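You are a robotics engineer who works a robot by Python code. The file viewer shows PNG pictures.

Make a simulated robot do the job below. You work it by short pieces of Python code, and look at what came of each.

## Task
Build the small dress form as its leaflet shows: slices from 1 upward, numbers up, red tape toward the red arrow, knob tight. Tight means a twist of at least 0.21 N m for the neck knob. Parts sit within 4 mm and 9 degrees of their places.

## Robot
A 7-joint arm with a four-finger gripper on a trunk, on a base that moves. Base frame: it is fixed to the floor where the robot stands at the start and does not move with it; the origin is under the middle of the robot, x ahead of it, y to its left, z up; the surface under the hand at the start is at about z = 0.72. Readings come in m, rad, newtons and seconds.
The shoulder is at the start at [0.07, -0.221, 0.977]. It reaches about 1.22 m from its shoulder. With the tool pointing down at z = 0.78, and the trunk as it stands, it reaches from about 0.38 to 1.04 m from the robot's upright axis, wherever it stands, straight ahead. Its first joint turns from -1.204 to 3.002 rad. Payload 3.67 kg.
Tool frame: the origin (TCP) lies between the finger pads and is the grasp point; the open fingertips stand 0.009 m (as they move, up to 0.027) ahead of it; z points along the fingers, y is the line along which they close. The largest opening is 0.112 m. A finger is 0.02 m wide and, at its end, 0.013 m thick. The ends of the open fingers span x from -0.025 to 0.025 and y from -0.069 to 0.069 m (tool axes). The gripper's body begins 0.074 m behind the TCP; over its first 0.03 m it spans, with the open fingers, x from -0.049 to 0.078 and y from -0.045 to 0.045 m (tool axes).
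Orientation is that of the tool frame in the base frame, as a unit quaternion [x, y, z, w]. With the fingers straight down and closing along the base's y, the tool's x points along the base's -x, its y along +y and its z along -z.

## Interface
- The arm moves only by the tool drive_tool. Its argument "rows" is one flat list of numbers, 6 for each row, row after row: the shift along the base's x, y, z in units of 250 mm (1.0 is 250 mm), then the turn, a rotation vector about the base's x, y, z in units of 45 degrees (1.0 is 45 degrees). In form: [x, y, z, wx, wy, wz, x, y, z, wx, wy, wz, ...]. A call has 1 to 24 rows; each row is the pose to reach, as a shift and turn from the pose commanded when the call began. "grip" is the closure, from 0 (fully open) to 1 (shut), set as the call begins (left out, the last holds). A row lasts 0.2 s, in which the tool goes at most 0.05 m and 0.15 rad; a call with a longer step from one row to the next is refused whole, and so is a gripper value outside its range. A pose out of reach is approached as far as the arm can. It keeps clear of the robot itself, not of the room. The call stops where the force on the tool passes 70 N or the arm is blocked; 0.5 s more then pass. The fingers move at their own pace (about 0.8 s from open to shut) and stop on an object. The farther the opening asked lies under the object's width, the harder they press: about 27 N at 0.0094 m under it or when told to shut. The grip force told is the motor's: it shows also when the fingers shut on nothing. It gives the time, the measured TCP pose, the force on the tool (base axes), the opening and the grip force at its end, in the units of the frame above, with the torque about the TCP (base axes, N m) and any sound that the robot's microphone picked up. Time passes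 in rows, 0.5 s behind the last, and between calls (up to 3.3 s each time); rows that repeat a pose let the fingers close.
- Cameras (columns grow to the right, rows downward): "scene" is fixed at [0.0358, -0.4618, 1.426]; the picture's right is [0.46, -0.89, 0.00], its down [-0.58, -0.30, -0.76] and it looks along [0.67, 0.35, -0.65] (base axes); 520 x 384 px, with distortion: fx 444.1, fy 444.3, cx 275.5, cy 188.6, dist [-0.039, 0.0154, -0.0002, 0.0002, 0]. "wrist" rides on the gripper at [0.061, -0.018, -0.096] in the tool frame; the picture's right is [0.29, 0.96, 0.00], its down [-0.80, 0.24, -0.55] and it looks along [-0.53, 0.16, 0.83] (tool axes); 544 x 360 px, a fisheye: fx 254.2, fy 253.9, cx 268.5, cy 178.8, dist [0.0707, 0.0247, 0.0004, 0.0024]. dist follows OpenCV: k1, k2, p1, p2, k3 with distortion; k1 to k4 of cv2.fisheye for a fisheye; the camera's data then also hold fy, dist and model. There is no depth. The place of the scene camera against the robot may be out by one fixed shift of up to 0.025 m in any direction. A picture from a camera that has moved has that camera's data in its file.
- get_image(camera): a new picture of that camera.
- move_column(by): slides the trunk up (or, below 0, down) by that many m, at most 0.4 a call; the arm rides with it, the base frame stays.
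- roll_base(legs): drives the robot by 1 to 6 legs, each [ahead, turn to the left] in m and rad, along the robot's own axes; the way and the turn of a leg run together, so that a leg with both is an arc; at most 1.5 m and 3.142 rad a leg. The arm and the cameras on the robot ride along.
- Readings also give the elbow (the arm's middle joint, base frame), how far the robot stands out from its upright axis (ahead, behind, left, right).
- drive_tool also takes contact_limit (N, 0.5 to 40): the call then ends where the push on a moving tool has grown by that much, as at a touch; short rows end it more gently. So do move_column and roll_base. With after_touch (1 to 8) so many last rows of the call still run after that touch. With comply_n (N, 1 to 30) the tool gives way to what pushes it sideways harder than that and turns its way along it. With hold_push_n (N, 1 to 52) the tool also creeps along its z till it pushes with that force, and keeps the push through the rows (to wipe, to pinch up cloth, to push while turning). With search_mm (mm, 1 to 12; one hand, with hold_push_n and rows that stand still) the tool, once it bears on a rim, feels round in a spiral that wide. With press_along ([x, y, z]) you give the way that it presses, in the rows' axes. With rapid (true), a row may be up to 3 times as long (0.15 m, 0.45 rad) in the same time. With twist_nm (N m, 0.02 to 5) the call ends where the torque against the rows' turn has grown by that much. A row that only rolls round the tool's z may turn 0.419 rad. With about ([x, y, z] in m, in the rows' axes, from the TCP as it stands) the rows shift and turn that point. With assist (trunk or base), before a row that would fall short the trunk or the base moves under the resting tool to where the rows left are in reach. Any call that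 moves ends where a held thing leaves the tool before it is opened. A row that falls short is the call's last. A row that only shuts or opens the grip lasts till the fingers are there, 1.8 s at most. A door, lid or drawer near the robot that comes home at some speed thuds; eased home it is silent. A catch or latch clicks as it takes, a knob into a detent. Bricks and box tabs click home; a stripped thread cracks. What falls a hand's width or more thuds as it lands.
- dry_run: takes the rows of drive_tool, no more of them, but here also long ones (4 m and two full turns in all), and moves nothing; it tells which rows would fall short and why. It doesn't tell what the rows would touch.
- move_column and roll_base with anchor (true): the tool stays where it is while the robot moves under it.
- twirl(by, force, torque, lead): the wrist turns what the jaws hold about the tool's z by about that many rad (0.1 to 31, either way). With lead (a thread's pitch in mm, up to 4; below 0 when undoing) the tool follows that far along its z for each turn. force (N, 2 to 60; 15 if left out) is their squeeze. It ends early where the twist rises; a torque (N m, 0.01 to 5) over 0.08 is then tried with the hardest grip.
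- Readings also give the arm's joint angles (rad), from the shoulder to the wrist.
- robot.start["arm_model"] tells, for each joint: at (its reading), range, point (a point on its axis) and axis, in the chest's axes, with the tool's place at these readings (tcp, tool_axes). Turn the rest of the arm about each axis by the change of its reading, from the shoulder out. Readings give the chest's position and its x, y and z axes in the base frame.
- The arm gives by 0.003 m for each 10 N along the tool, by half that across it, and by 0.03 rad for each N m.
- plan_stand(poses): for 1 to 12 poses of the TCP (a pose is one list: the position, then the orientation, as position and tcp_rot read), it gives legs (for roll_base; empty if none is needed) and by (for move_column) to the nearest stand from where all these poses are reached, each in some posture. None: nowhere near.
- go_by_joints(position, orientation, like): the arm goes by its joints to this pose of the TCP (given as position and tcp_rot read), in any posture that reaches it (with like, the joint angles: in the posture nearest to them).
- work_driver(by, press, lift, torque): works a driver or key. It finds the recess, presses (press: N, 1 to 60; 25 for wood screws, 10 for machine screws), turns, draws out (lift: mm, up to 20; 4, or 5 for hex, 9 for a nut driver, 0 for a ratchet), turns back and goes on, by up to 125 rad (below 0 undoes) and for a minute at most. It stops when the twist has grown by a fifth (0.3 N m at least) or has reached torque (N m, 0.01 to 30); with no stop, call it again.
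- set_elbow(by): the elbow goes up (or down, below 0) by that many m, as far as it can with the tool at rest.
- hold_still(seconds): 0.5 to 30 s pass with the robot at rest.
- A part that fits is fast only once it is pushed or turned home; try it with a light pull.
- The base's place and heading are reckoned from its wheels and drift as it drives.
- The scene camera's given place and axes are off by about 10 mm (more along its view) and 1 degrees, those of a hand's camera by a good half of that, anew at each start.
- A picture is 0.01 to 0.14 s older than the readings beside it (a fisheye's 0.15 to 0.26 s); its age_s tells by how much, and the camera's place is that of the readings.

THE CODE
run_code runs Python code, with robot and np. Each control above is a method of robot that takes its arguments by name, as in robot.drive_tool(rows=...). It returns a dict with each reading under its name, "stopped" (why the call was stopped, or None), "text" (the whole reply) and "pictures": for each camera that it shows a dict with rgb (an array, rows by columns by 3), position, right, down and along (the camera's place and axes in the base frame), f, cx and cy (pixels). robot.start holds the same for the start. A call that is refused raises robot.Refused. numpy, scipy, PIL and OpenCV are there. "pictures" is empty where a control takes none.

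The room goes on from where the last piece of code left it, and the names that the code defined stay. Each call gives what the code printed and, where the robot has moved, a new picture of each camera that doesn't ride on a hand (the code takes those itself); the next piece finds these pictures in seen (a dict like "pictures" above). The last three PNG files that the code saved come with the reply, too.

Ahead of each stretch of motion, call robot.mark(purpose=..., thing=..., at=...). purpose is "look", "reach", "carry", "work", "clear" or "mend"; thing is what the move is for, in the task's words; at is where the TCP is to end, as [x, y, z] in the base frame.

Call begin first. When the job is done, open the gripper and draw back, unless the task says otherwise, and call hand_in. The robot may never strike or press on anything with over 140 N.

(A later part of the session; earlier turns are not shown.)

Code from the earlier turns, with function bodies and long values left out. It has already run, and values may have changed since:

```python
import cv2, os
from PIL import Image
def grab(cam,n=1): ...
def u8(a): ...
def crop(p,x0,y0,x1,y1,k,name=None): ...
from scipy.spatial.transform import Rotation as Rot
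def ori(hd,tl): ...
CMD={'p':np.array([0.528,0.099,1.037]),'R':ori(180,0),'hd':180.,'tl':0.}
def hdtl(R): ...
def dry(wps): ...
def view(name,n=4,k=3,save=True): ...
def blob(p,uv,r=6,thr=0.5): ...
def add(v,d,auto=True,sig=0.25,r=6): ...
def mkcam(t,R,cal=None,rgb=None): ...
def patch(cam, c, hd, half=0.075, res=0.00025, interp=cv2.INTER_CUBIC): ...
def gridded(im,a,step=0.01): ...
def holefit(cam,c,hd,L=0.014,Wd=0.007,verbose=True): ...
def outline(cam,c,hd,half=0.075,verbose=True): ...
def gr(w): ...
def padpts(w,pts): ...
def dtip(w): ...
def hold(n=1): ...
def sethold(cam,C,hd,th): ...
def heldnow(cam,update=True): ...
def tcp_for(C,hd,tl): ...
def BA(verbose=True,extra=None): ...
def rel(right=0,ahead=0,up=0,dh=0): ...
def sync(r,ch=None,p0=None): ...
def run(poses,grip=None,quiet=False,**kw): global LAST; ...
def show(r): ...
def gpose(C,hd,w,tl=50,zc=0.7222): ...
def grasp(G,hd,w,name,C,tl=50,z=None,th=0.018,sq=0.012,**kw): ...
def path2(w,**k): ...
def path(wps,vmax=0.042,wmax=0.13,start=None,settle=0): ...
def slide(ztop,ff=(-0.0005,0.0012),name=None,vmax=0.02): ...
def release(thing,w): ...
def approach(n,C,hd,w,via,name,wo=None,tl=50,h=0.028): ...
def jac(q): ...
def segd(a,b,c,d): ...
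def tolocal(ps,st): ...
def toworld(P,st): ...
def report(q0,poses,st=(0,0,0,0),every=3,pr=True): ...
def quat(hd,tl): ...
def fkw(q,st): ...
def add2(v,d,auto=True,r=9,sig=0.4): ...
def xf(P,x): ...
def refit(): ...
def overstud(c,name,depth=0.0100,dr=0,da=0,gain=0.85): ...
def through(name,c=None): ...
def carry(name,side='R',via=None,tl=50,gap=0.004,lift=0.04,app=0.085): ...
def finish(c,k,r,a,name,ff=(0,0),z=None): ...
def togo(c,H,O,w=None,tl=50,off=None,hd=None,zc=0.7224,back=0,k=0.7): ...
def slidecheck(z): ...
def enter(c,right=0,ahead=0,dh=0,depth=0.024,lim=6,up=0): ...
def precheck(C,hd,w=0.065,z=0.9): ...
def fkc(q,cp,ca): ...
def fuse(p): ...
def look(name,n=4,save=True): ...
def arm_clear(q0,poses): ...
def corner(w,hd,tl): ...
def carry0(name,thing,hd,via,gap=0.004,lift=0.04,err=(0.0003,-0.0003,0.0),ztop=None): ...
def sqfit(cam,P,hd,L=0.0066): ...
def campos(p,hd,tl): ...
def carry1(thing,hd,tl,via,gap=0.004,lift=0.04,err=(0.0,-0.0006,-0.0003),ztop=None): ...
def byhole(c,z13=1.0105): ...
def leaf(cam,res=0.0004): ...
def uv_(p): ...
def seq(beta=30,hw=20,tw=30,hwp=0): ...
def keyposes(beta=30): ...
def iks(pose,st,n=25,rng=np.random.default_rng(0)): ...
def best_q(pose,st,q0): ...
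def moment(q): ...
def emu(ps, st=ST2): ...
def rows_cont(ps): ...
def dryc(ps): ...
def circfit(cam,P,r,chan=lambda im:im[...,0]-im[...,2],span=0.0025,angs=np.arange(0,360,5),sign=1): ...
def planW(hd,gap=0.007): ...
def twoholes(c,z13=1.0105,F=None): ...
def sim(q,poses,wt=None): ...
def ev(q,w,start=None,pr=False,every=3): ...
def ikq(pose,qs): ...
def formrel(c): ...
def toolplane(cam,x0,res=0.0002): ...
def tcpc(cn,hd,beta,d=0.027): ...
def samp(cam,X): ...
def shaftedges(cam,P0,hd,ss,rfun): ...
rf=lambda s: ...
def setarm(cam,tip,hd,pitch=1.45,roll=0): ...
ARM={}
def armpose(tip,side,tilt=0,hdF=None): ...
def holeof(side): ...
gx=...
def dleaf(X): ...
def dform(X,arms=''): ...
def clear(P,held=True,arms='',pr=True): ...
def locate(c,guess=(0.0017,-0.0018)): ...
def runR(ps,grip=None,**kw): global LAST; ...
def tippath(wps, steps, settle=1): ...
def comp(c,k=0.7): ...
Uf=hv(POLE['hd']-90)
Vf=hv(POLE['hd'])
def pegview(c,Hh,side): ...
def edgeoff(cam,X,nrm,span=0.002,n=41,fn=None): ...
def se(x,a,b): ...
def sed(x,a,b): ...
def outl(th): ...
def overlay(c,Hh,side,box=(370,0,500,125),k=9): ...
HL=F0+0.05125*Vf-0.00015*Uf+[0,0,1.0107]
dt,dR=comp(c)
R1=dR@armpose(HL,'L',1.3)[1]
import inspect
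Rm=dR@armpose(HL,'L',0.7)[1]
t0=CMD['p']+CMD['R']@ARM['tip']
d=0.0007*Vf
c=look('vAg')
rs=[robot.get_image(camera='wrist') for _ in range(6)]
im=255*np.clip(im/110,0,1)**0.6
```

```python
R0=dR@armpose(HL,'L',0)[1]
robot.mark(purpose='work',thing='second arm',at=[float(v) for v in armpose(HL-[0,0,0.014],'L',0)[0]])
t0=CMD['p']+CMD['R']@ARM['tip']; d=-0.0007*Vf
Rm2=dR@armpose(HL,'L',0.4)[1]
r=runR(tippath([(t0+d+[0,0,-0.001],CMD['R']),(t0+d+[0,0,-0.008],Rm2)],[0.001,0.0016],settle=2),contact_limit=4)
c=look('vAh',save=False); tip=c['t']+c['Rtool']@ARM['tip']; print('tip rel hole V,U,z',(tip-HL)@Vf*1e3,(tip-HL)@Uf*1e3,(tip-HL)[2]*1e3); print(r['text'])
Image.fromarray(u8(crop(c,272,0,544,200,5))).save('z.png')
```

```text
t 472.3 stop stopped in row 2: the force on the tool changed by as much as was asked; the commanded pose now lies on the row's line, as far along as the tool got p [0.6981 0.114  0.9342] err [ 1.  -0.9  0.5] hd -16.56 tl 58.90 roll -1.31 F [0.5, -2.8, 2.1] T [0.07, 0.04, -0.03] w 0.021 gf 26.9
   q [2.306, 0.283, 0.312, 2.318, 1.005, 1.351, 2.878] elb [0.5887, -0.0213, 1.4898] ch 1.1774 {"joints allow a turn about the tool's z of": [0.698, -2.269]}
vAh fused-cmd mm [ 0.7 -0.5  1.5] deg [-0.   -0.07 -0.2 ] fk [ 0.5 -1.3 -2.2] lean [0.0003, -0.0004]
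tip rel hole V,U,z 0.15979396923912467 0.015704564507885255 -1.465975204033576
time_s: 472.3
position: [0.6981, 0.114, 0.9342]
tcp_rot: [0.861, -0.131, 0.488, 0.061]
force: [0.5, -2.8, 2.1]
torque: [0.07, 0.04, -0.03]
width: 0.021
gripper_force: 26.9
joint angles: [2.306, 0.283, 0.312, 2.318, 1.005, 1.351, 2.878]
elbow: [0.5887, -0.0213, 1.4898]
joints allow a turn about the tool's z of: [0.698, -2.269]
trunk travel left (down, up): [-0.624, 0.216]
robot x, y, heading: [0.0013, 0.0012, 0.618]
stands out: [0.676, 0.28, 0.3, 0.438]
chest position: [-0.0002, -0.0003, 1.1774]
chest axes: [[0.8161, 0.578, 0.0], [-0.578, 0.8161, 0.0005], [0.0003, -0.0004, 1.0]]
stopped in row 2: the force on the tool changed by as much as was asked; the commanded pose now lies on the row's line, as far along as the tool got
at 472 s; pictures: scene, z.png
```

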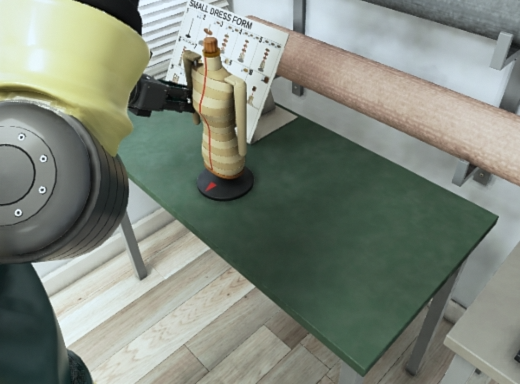

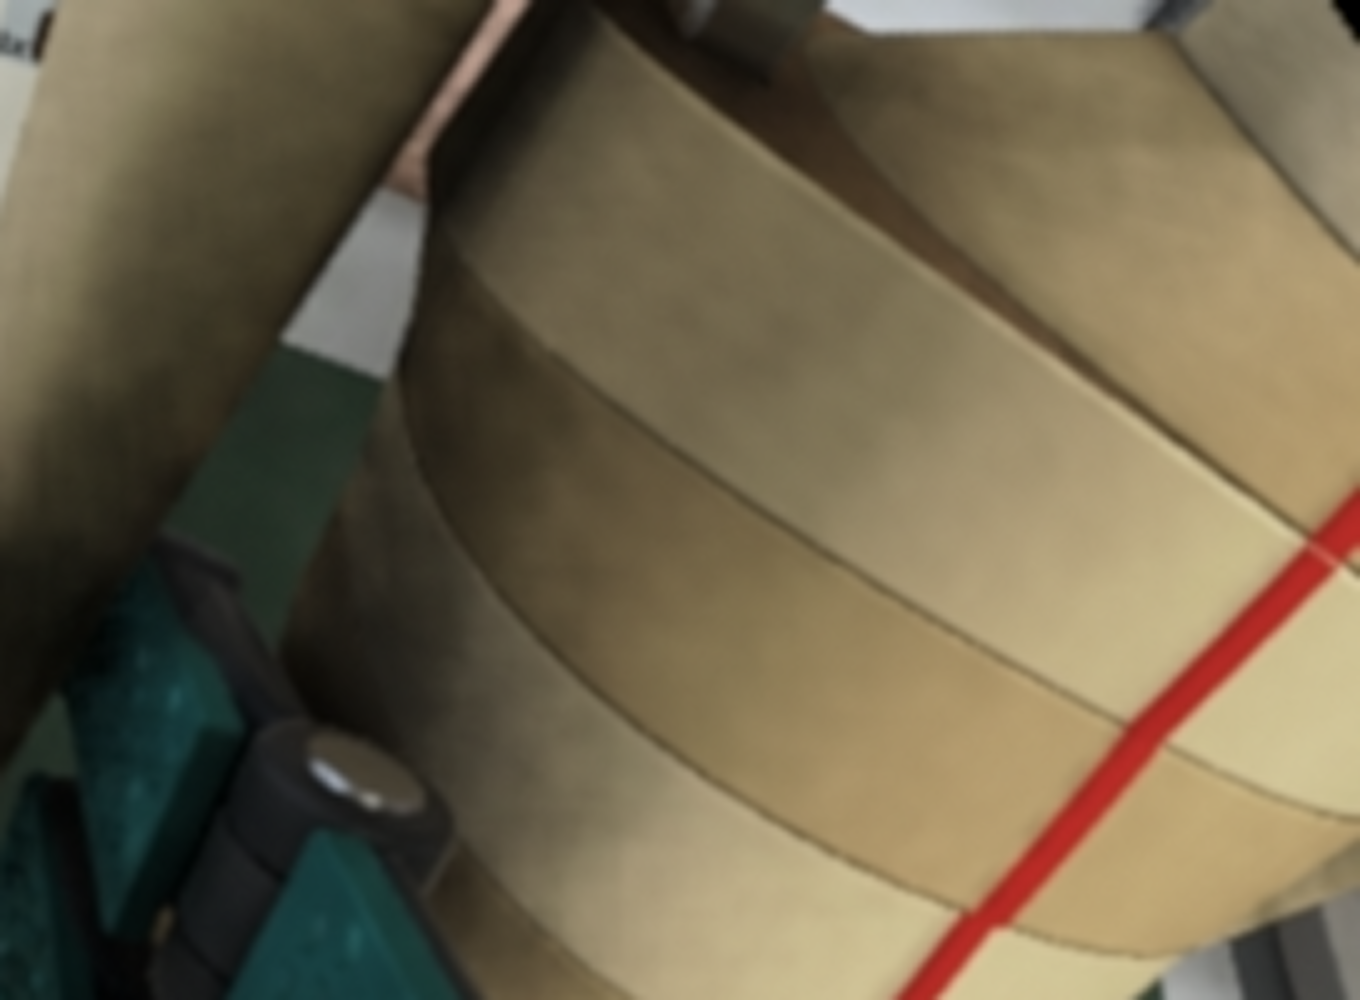

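```python
p1=CMD['p']-0.0008*Vf
r=runR([(p1,CMD['R'])]*3)
c=look('vAi',save=False); tip=c['t']+c['Rtool']@ARM['tip']; print('tip rel hole V,U,z',(tip-HL)@Vf*1e3,(tip-HL)@Uf*1e3,(tip-HL)[2]*1e3); print(r['text'])
im=c['rgb'].astype(float)[0:50,385:465]
im=255*np.clip(im/110,0,1)**0.6
Image.fromarray(cv2.resize(im.astype(np.uint8),None,fx=12,fy=12,interpolation=cv2.INTER_CUBIC)).save('z.png')
```

```text
t 473.0 stop None p [0.6982 0.1142 0.9344] err [1.4 0.1 0.7] hd -16.59 tl 58.84 roll -1.04 F [0.1, -0.7, 1.6] T [-0.06, 0.07, 0.07] w 0.021 gf 26.9
   q [2.306, 0.283, 0.311, 2.32, 1.005, 1.351, 2.875] elb [0.5863, -0.0212, 1.4859] ch 1.1774 {'mean force': [1.34, -0.39, 1.71], "joints allow a turn about the tool's z of": [0.698, -2.269]}
vAi fused-cmd mm [ 1.  -0.8  1.5] deg [-0.24  0.1  -0.12] fk [ 1.6 -1.7 -1.5] lean [0.0003, -0.0002]
tip rel hole V,U,z -0.408439107949334 0.5666717227218143 -1.3612972712417903
time_s: 473.0
position: [0.6982, 0.1142, 0.9344]
tcp_rot: [0.861, -0.13, 0.487, 0.063]
force: [0.1, -0.7, 1.6]
mean force: [1.34, -0.39, 1.71]
torque: [-0.06, 0.07, 0.07]
width: 0.021
gripper_force: 26.9
joint angles: [2.306, 0.283, 0.311, 2.32, 1.005, 1.351, 2.875]
elbow: [0.5863, -0.0212, 1.4859]
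joints allow a turn about the tool's z of: [0.698, -2.269]
trunk travel left (down, up): [-0.624, 0.216]
robot x, y, heading: [0.0013, 0.0013, 0.618]
stands out: [0.675, 0.28, 0.3, 0.438]
chest position: [-0.0001, -0.0001, 1.1774]
chest axes: [[0.816, 0.5781, -0.0002], [-0.5781, 0.816, 0.0004], [0.0003, -0.0002, 1.0]]
at 473 s; pictures: scene, z.png
```

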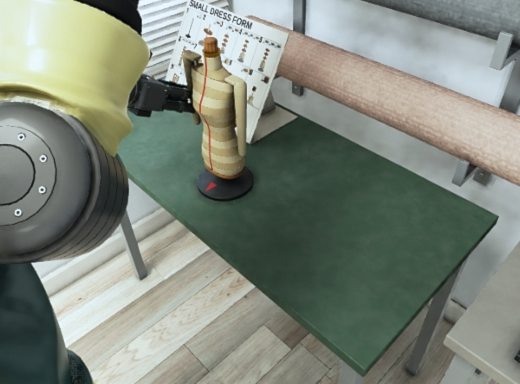

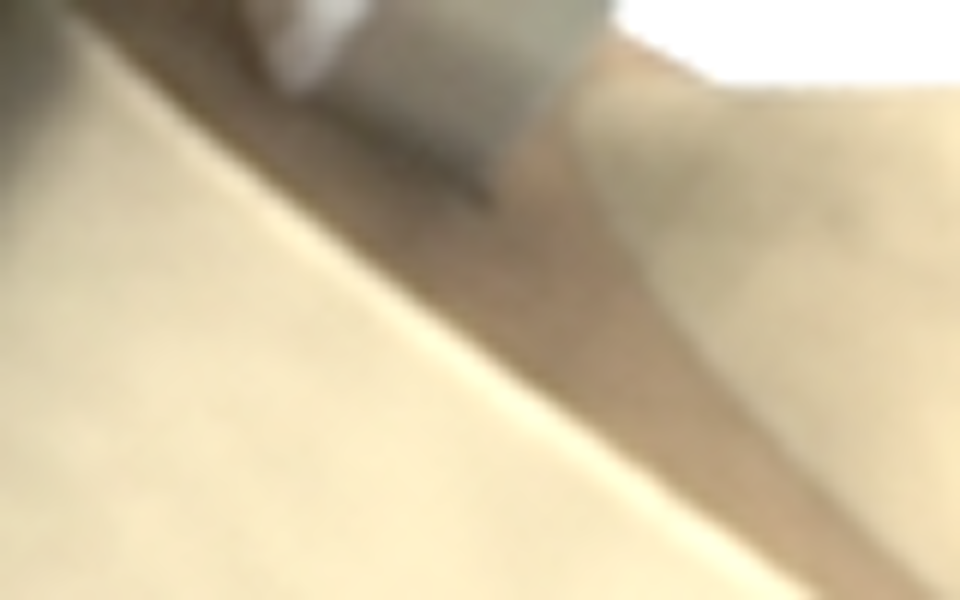

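```python
t0=CMD['p']+CMD['R']@ARM['tip']; d=0.0007*Uf-0.0001*Vf
ps=[(CMD['p']+d,CMD['R'])]*2
CM=dict(CMD); CMD['p']=CMD['p']+d
ps+=tippath([(t0+d+[0,0,-0.007],Rm2)],[0.0012],settle=2); CMD.update(CM)
r=runR(ps,contact_limit=4)
c=look('vAj',save=False); tip=c['t']+c['Rtool']@ARM['tip']; print('tip rel hole V,U,z',(tip-HL)@Vf*1e3,(tip-HL)@Uf*1e3,(tip-HL)[2]*1e3); print(r['text'])
im=c['rgb'].astype(float)[0:70,365:475]
im=255*np.clip(im/130,0,1)**0.6
Image.fromarray(cv2.resize(im.astype(np.uint8),None,fx=10,fy=10,interpolation=cv2.INTER_CUBIC)).save('z.png')
```

```text
t 475.2 stop None p [0.6993 0.1138 0.9269] err [2.  0.7 0.5] hd -16.67 tl 58.67 roll -0.40 F [0.1, -1.6, 0.4] T [0.07, -0.01, 0.02] w 0.021 gf 26.5
   q [2.29, 0.279, 0.309, 2.313, 1.004, 1.354, 2.876] elb [0.5882, -0.0135, 1.4808] ch 1.1773 {'mean force': [1.0, -0.49, 0.7], "joints allow a turn about the tool's z of": [0.698, -2.269]}
vAj fused-cmd mm [ 1.7 -0.5  1.3] deg [-0.25  0.1  -0.25] fk [ 2.3 -1.7 -1.6] lean [0.0004, -0.0002]
tip rel hole V,U,z -0.09880535296276916 1.7501836524413164 -8.571099710196872
time_s: 475.2
position: [0.6993, 0.1138, 0.9269]
tcp_rot: [0.862, -0.128, 0.485, 0.068]
force: [0.1, -1.6, 0.4]
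mean force: [1.0, -0.49, 0.7]
torque: [0.07, -0.01, 0.02]
width: 0.021
gripper_force: 26.5
joint angles: [2.29, 0.279, 0.309, 2.313, 1.004, 1.354, 2.876]
elbow: [0.5882, -0.0135, 1.4808]
joints allow a turn about the tool's z of: [0.698, -2.269]
trunk travel left (down, up): [-0.624, 0.216]
robot x, y, heading: [0.0013, 0.0012, 0.618]
stands out: [0.675, 0.28, 0.3, 0.436]
chest position: [0.0, -0.0001, 1.1773]
chest axes: [[0.8161, 0.5779, -0.0002], [-0.5779, 0.8161, 0.0004], [0.0004, -0.0002, 1.0]]
at 475 s; pictures: scene, z.png
```

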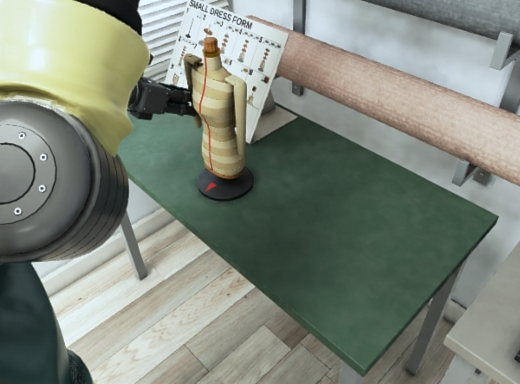

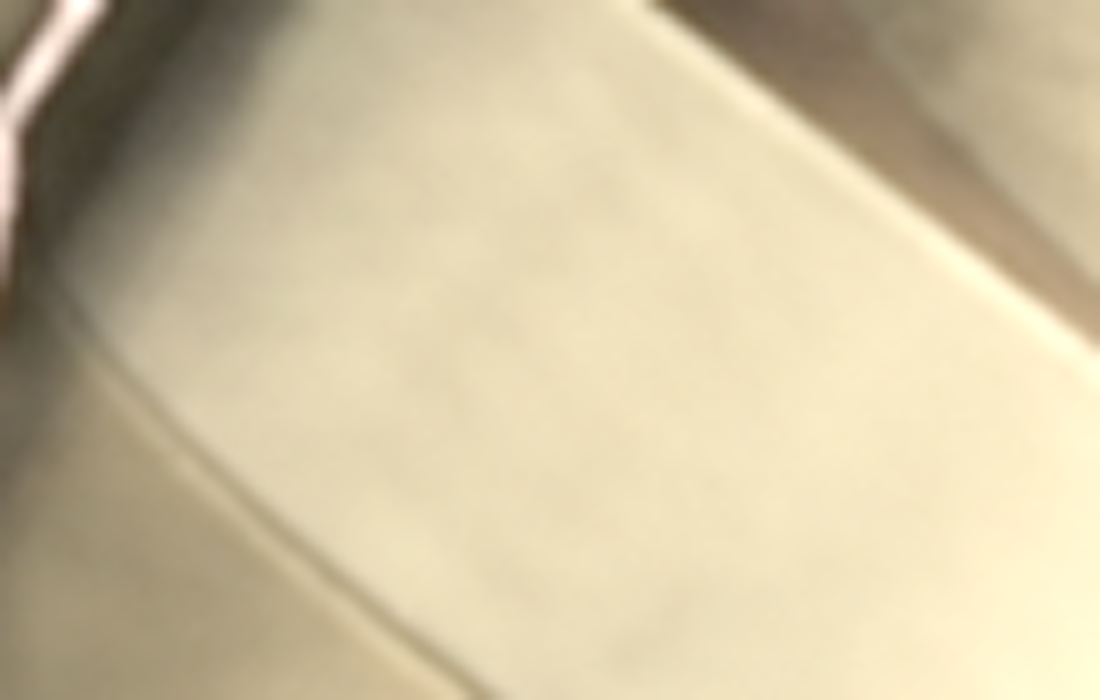

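```python
t0=CMD['p']+CMD['R']@ARM['tip']
r=runR(tippath([(t0+0.0003*Uf+[0,0,-0.0085],R0)],[0.0011],settle=2),contact_limit=5)
c=look('vAk',save=True); tip=c['t']+c['Rtool']@ARM['tip']; print('tip rel hole V,U,z',(tip-HL)@Vf*1e3,(tip-HL)@Uf*1e3,(tip-HL)[2]*1e3); print(r['text'])
s=grab('scene'); Image.fromarray(u8(crop(s,160,20,280,130,9))).save('z.png')
```

```text
t 477.8 stop stopped in row 10: the force on the tool changed by as much as was asked; the commanded pose now lies on the row's line, as far along as the tool got p [0.6987 0.1113 0.9212] err [ 1.4 -1.4  0.1] hd -16.52 tl 58.94 roll 0.04 F [-0.5, 0.4, 1.5] T [-0.05, 0.02, -0.01] w 0.021 gf 26.5
   q [2.274, 0.278, 0.305, 2.309, 0.997, 1.358, 2.878] elb [0.5942, -0.0159, 1.4729] ch 1.1774 {'mean force': [2.03, -0.26, 3.83], "joints allow a turn about the tool's z of": [0.698, -2.269]}
vAk fused-cmd mm [ 1.4 -1.4 -0.2] deg [-0.46  0.04 -0.15] fk [ 1.9 -0.5 -0.7] lean [0.0002, -0.0002]
tip rel hole V,U,z -0.689971526759337 1.8554373525784642 -15.108427855411888
time_s: 477.8
position: [0.6987, 0.1113, 0.9212]
tcp_rot: [0.862, -0.125, 0.487, 0.071]
force: [-0.5, 0.4, 1.5]
mean force: [2.03, -0.26, 3.83]
torque: [-0.05, 0.02, -0.01]
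width: 0.021
gripper_force: 26.5
joint angles: [2.274, 0.278, 0.305, 2.309, 0.997, 1.358, 2.878]
elbow: [0.5942, -0.0159, 1.4729]
joints allow a turn about the tool's z of: [0.698, -2.269]
trunk travel left (down, up): [-0.624, 0.216]
robot x, y, heading: [0.0013, 0.0012, 0.618]
stands out: [0.675, 0.28, 0.3, 0.434]
chest position: [-0.0002, -0.0001, 1.1774]
chest axes: [[0.816, 0.578, 0.0], [-0.578, 0.816, 0.0003], [0.0002, -0.0002, 1.0]]
stopped in row 10: the force on the tool changed by as much as was asked; the commanded pose now lies on the row's line, as far along as the tool got
at 478 s; pictures: scene, vAk.png, z.png
```

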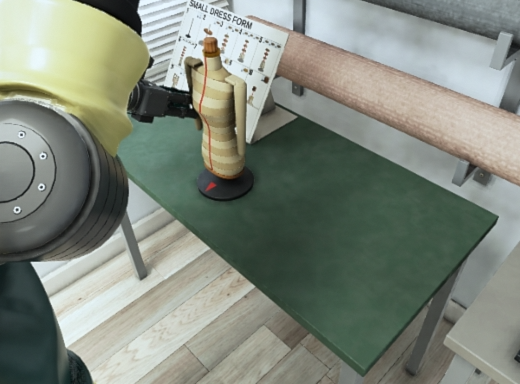

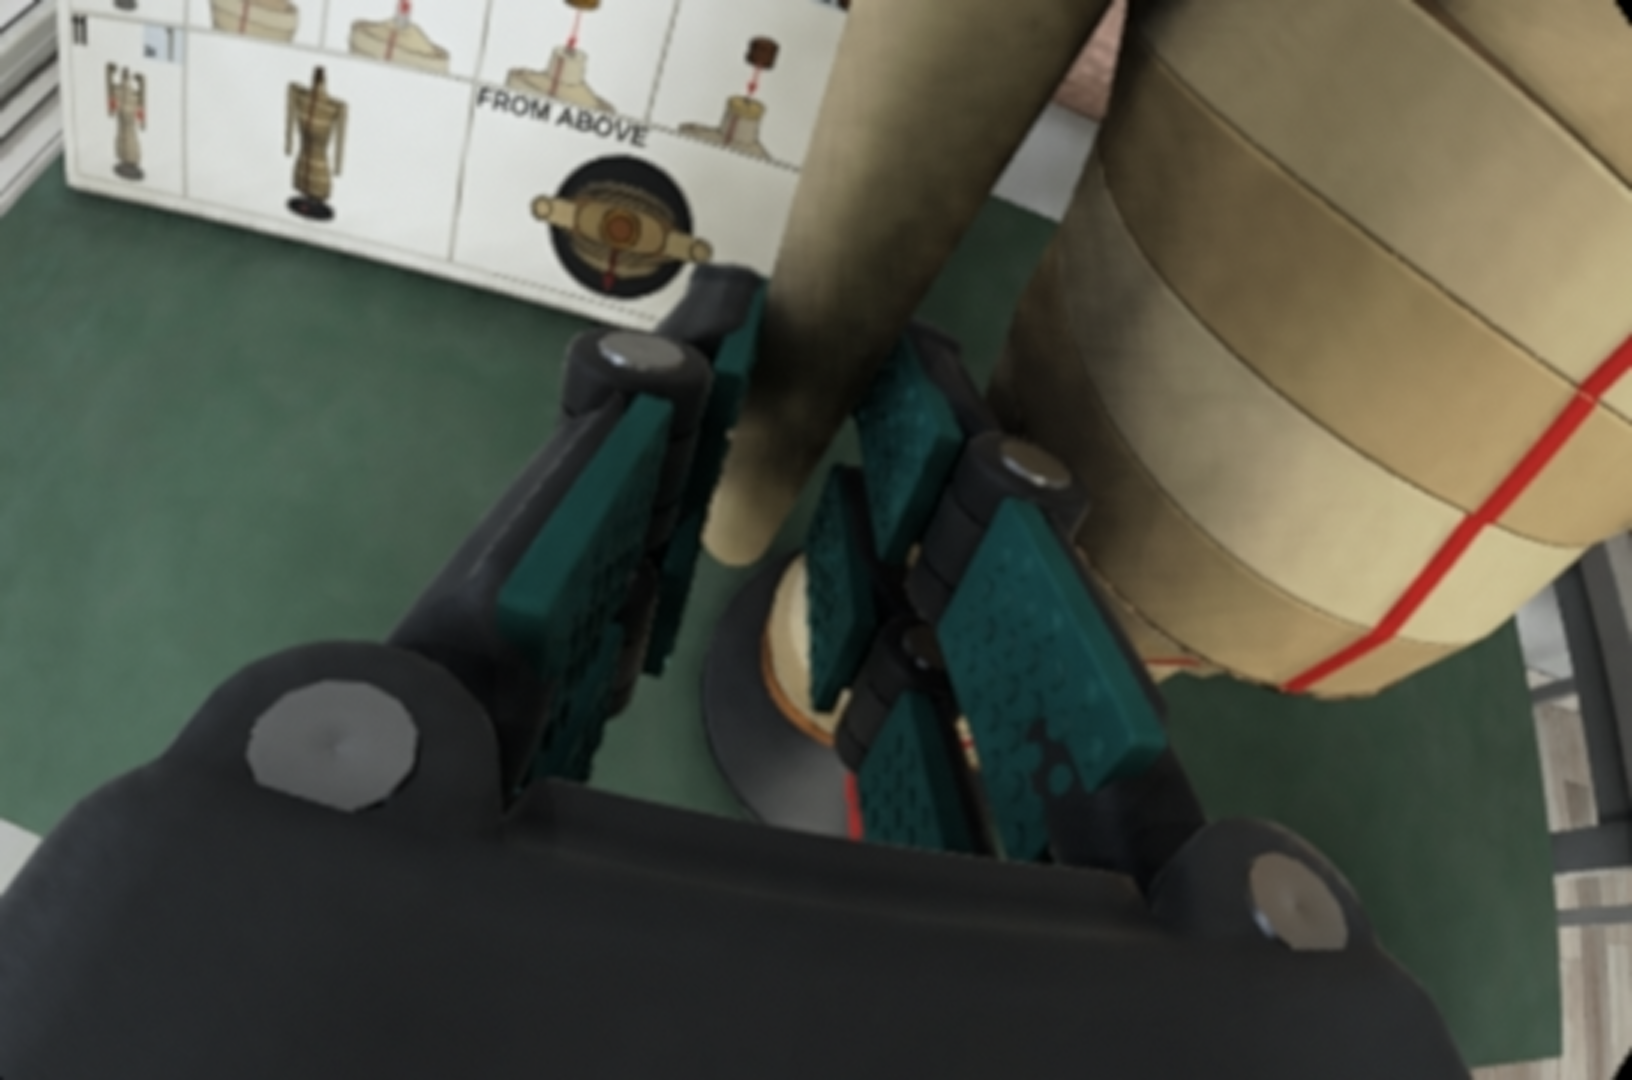

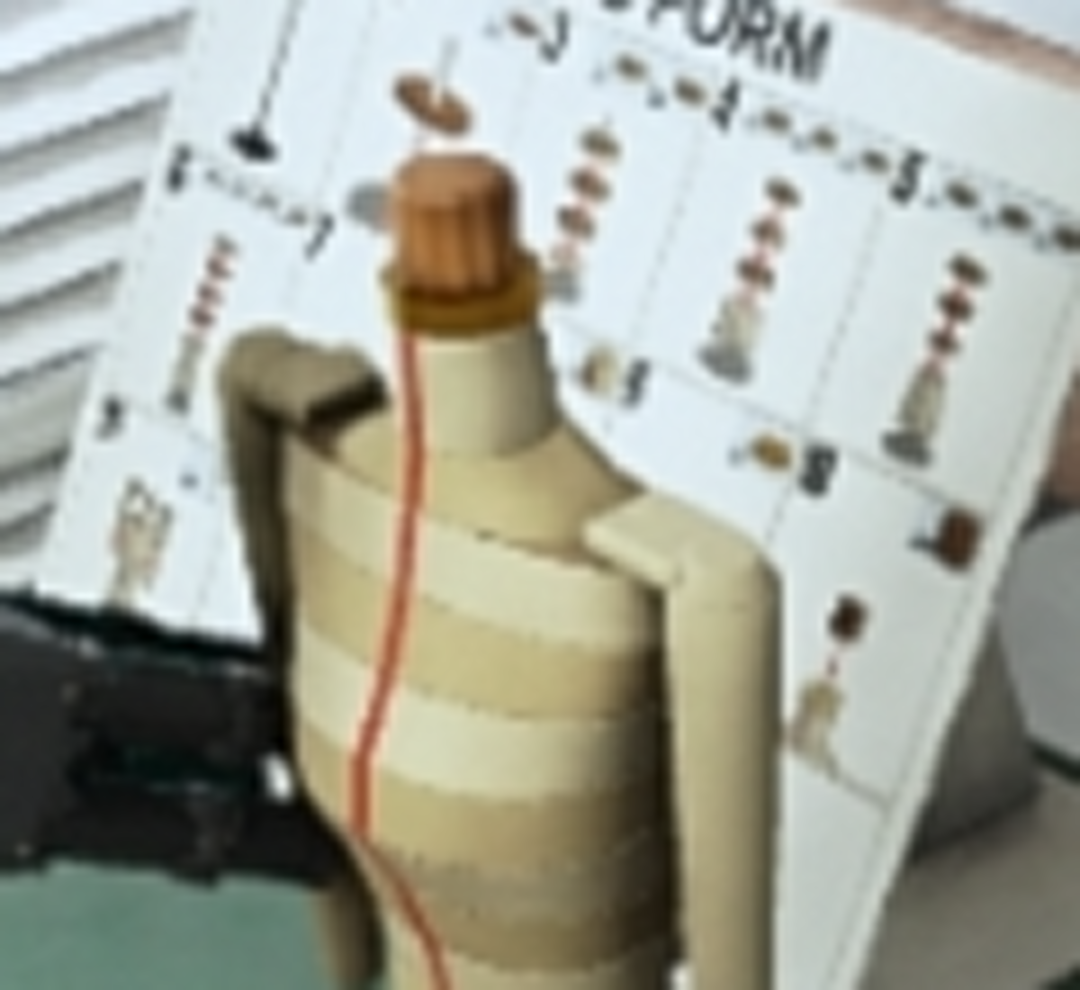

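```python
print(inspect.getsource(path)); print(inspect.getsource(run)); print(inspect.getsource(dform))
pA=CMD['p']+[0,0,0.0012]
P=[(pA-d*Uf,CMD['hd'],CMD['tl']) for d in (0.004,0.013,0.026,0.04)]
clear(P,held=False,arms='R')
P2=[(pA-0.04*Uf,CMD['hd'],CMD['tl']),(pA-0.062*Uf+0.01*Vf+[0,0,0.004],CMD['hd'],CMD['tl']),(pA-0.08*Uf+0.04*Vf+[0,0,0.025],CMD['hd'],CMD['tl']-3),(pA-0.09*Uf+0.08*Vf+[0,0,0.06],CMD['hd'],CMD['tl']-8),(pA-0.09*Uf+0.11*Vf+[0,0,0.10],CMD['hd'],CMD['tl']-13)]
clear(P2,held=False,arms='LR')
dryc([(p,ori(h,t)) for p,h,t in P+P2[1:]])
```

```text
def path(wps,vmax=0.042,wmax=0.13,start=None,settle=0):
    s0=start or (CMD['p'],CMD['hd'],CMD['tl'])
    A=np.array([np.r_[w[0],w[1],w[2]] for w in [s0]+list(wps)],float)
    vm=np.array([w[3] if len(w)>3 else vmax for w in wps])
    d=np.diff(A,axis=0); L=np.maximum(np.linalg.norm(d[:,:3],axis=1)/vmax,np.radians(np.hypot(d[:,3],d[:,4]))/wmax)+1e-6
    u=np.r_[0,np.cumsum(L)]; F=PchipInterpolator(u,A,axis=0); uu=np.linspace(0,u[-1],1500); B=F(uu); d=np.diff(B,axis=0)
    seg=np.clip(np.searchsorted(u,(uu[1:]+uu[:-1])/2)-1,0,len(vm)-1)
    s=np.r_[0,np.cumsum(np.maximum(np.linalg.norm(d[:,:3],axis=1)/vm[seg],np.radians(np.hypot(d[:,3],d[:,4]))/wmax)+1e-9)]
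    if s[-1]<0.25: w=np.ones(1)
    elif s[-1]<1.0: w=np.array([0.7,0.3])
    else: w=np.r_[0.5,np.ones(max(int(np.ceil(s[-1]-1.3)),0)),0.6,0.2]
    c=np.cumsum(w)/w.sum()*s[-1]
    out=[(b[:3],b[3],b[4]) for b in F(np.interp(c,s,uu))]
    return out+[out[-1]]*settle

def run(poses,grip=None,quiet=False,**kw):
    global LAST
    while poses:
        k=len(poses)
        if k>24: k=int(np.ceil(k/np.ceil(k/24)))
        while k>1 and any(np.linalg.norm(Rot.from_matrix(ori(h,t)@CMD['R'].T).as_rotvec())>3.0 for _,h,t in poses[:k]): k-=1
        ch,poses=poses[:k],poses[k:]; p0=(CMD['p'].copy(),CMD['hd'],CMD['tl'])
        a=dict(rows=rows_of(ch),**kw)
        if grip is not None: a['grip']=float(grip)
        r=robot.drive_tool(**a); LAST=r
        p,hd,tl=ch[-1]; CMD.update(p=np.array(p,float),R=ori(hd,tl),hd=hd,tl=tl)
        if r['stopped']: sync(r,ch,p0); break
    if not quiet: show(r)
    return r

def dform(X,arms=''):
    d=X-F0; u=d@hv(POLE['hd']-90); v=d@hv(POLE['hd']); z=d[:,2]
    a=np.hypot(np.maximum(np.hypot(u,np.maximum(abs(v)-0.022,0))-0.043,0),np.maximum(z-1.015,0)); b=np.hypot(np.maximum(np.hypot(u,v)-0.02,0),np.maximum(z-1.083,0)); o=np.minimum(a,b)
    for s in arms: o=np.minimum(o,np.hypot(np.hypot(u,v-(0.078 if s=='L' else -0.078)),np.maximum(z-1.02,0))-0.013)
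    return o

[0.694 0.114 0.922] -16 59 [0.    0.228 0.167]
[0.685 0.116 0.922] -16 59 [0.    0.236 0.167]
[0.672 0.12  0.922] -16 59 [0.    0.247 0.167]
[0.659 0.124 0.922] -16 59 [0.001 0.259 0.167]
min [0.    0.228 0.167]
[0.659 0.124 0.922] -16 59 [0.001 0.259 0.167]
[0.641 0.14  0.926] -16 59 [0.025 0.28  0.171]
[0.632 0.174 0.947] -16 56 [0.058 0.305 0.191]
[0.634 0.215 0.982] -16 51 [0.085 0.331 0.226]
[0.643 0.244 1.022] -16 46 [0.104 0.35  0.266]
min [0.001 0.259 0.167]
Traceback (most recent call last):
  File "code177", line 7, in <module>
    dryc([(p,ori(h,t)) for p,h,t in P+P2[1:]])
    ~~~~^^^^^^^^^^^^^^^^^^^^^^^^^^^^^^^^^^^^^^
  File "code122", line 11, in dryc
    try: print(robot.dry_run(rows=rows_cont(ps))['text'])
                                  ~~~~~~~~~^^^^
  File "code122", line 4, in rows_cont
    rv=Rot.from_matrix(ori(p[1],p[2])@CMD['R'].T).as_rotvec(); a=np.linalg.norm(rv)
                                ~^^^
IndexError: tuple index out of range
at 478 s; pictures: none, as the robot has not moved
```

```python
dryc(P+P2[1:]); print(np.degrees(Rot.from_matrix(ori(CMD['hd'],CMD['tl'])@CMD['R'].T).as_rotvec()))
```

```text
every row is in reach
[-0.4122  0.1207 -0.    ]
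at 478 s; pictures: scene
```

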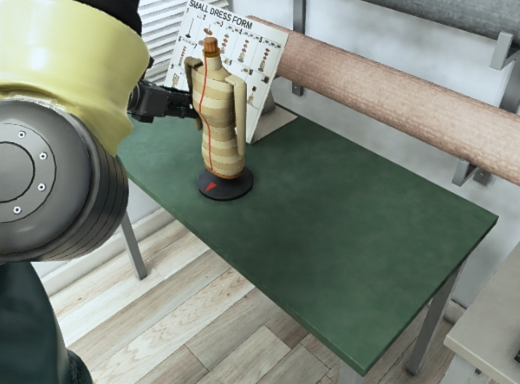

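```python
robot.mark(purpose='clear',thing='second arm',at=[float(v) for v in P2[-1][0]])
r=runR([(CMD['p']+[0,0,0.0012],CMD['R'])],grip=gr(0.0275))
print(r['force'],r['width'])
if np.linalg.norm(r['force'])<5:
    r=runR([(CMD['p']-d*Uf,CMD['R']) for d in (0.004,0.013,0.026,0.04)],contact_limit=4)
c=look('vAl',save=True)
s=grab('scene'); Image.fromarray(u8(crop(s,150,20,290,210,6))).save('z.png')
```

```text
t 478.5 stop None p [0.6974 0.1122 0.9221] err [ 0.1 -0.5 -0.2] hd -16.52 tl 58.94 roll 0.04 F [-0.3, 0.3, 0.4] T [-0.01, -0.02, 0.0] w 0.0274 gf 0.1
   q [2.278, 0.278, 0.305, 2.311, 0.998, 1.358, 2.878] elb [0.5933, -0.0154, 1.4762] ch 1.1773 {"joints allow a turn about the tool's z of": [0.698, -2.269]}
[-0.3, 0.3, 0.4] 0.0274
t 480.6 stop None p [0.6601 0.1238 0.9233] err [ 1.1 -0.4  1. ] hd -16.57 tl 58.91 roll -0.12 F [-0.1, -0.4, 0.6] T [0.0, -0.01, -0.02] w 0.0274 gf 0.1
   q [2.262, 0.239, 0.365, 2.351, 1.051, 1.408, 2.927] elb [0.5857, 0.0089, 1.4729] ch 1.1774 {"joints allow a turn about the tool's z of": [0.524, -2.443]}
vAl fused-cmd mm [ 0.7 -1.8  0.6] deg [-0.37  0.08 -0.18] fk [ 1.1 -1.5 -0.1] lean [0.0004, -0.0003]
at 481 s; pictures: scene, vAl.png, z.png
```

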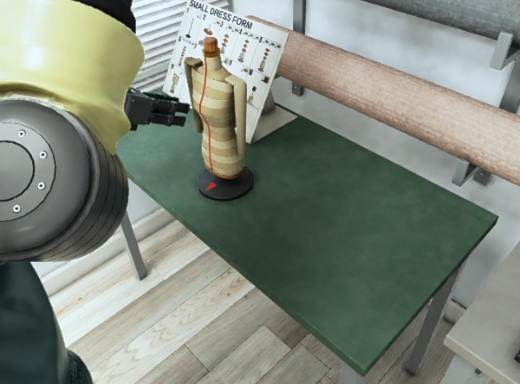

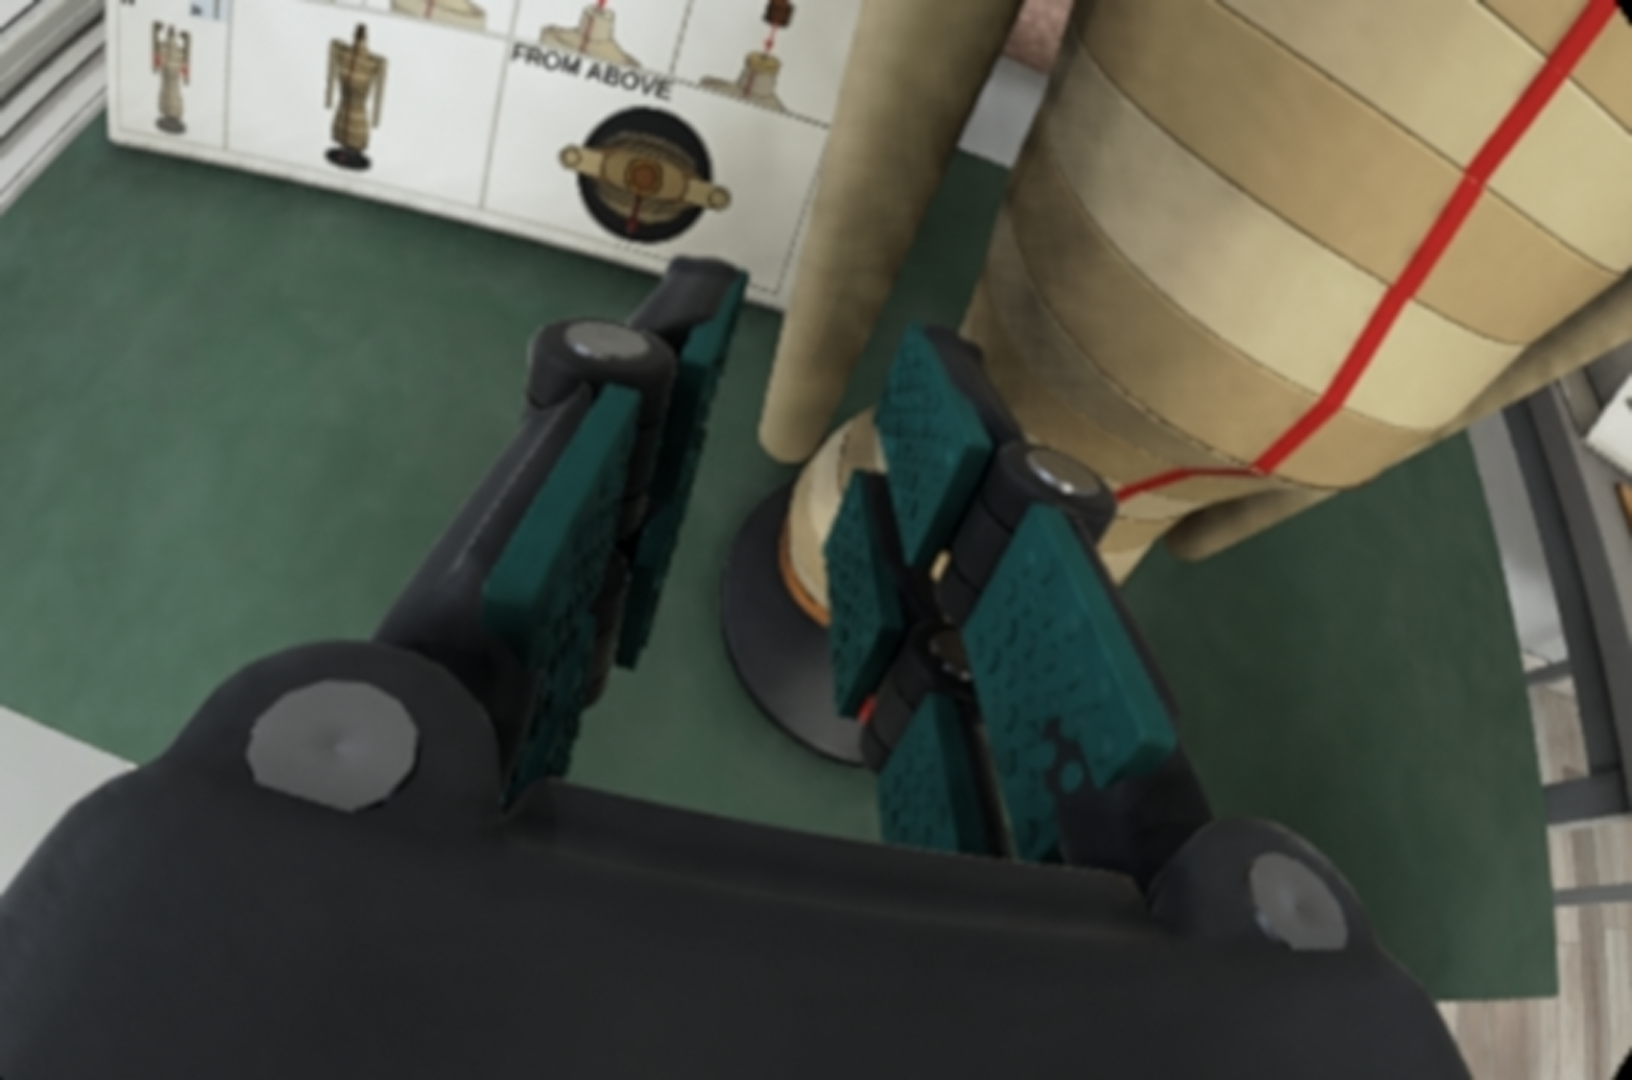

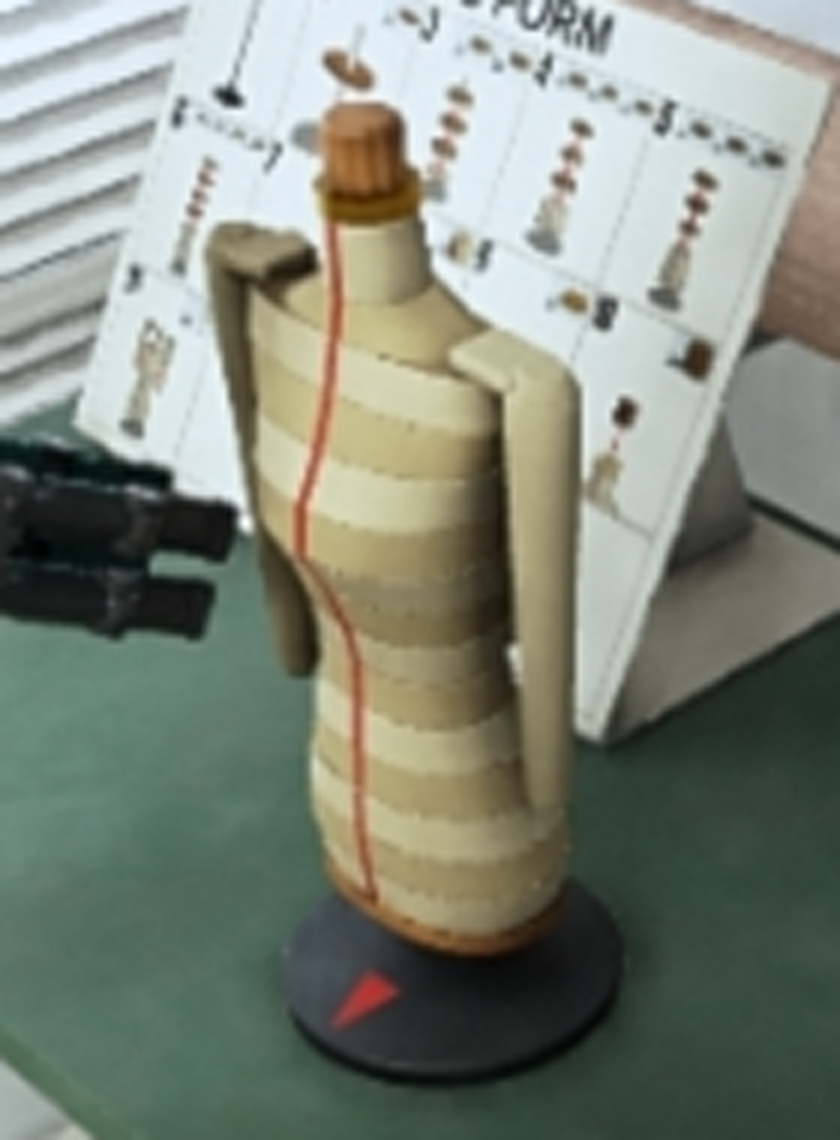

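```python
ps=path(P2[1:],vmax=0.03)
k=next(i for i,(p,h,t) in enumerate(ps) if dform(p+gx@ori(h,t).T,'LR').min()>0.045)+1
print(len(ps),k)
r=run(ps[:k])
if not r['stopped']: r=run(ps[k:],grip=0.0)
c=look('vAm',save=True)
s=grab('scene'); Image.fromarray(u8(crop(s,150,20,290,210,6))).save('z.png')
```

```text
8 3
t 481.9 stop None p [0.6318 0.1759 0.9477] err [-0.4  0.6 -0.5] hd -16.32 tl 55.86 roll 0.59 F [-0.3, -0.1, 0.8] T [0.02, -0.01, 0.0] w 0.0274 gf 0.0
   q [2.3, 0.201, 0.482, 2.316, 1.203, 1.388, 2.84] elb [0.5646, 0.0222, 1.4931] ch 1.1772 {"joints allow a turn about the tool's z of": [0.524, -3.316]}
t 483.3 stop None p [0.6433 0.243  1.0214] err [ 0.5 -1.  -0.9] hd -16.71 tl 46.11 roll 0.51 F [0.1, -0.1, -0.1] T [0.0, 0.02, 0.01] w 0.1122 gf 0.1
   q [2.402, 0.274, 0.613, 2.182, 1.438, 1.292, 2.536] elb [0.5502, -0.0293, 1.5283] ch 1.1772 {"joints allow a turn about the tool's z of": [0.524, -5.411]}
vAm fused-cmd mm [ 0.2 -1.5 -1.2] deg [-0.57 -0.16 -0.19] fk [ 1.3 -1.2 -1.4] lean [0.0001, -0.0002]
at 483 s; pictures: scene, vAm.png, z.png
```

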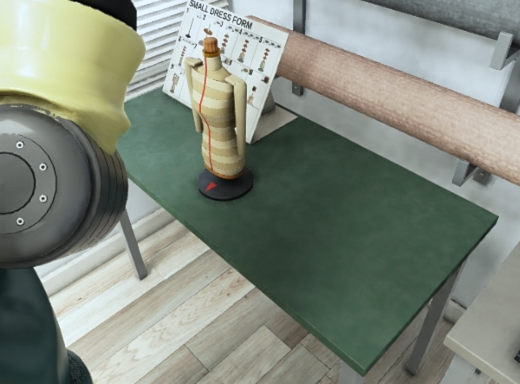

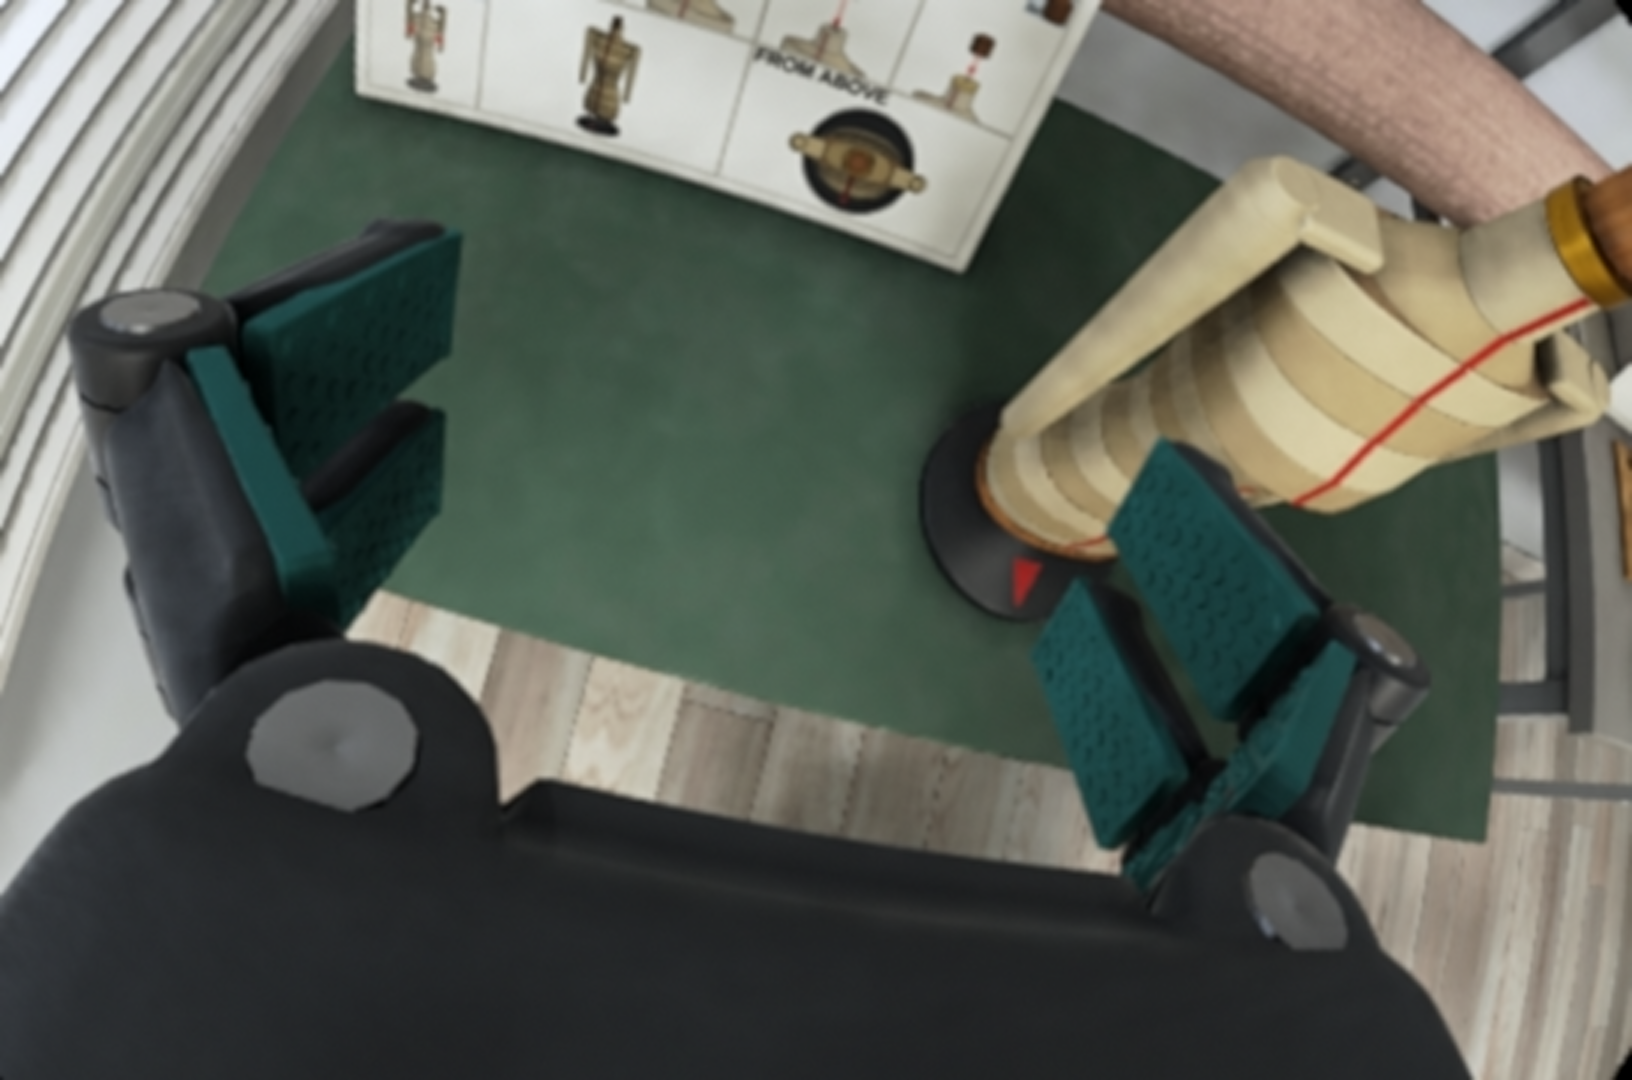

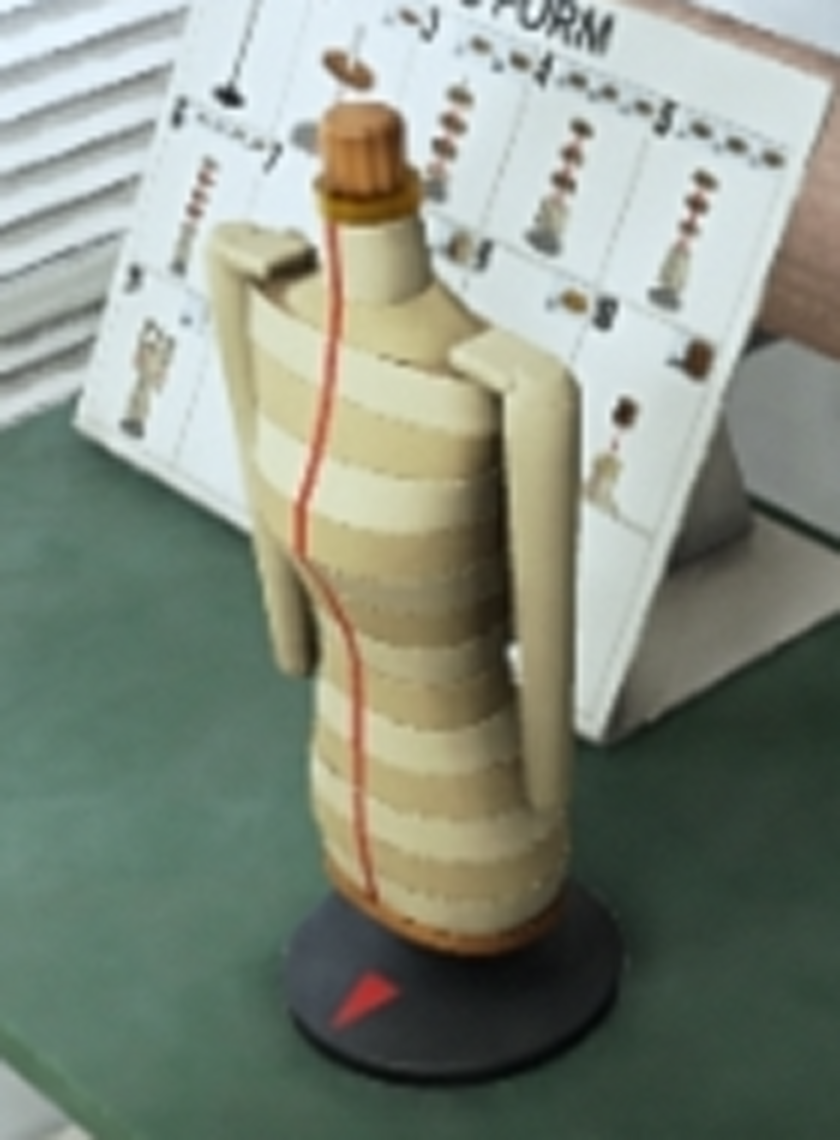

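```python
c=look('vAn',n=10,save=False)
z=u8(crop(c,400,40,544,160,10)).copy()
Image.fromarray(z).save('z.png')
Image.fromarray(u8(crop(s,175,45,255,100,16))).save('z2.png')
```

```text
vAn fused-cmd mm [ 0.2 -1.5 -1.2] deg [-0.57 -0.16 -0.19] fk [ 1.3 -1.2 -1.4] lean [0.0001, -0.0002]
at 483 s; pictures: z.png, z2.png
```

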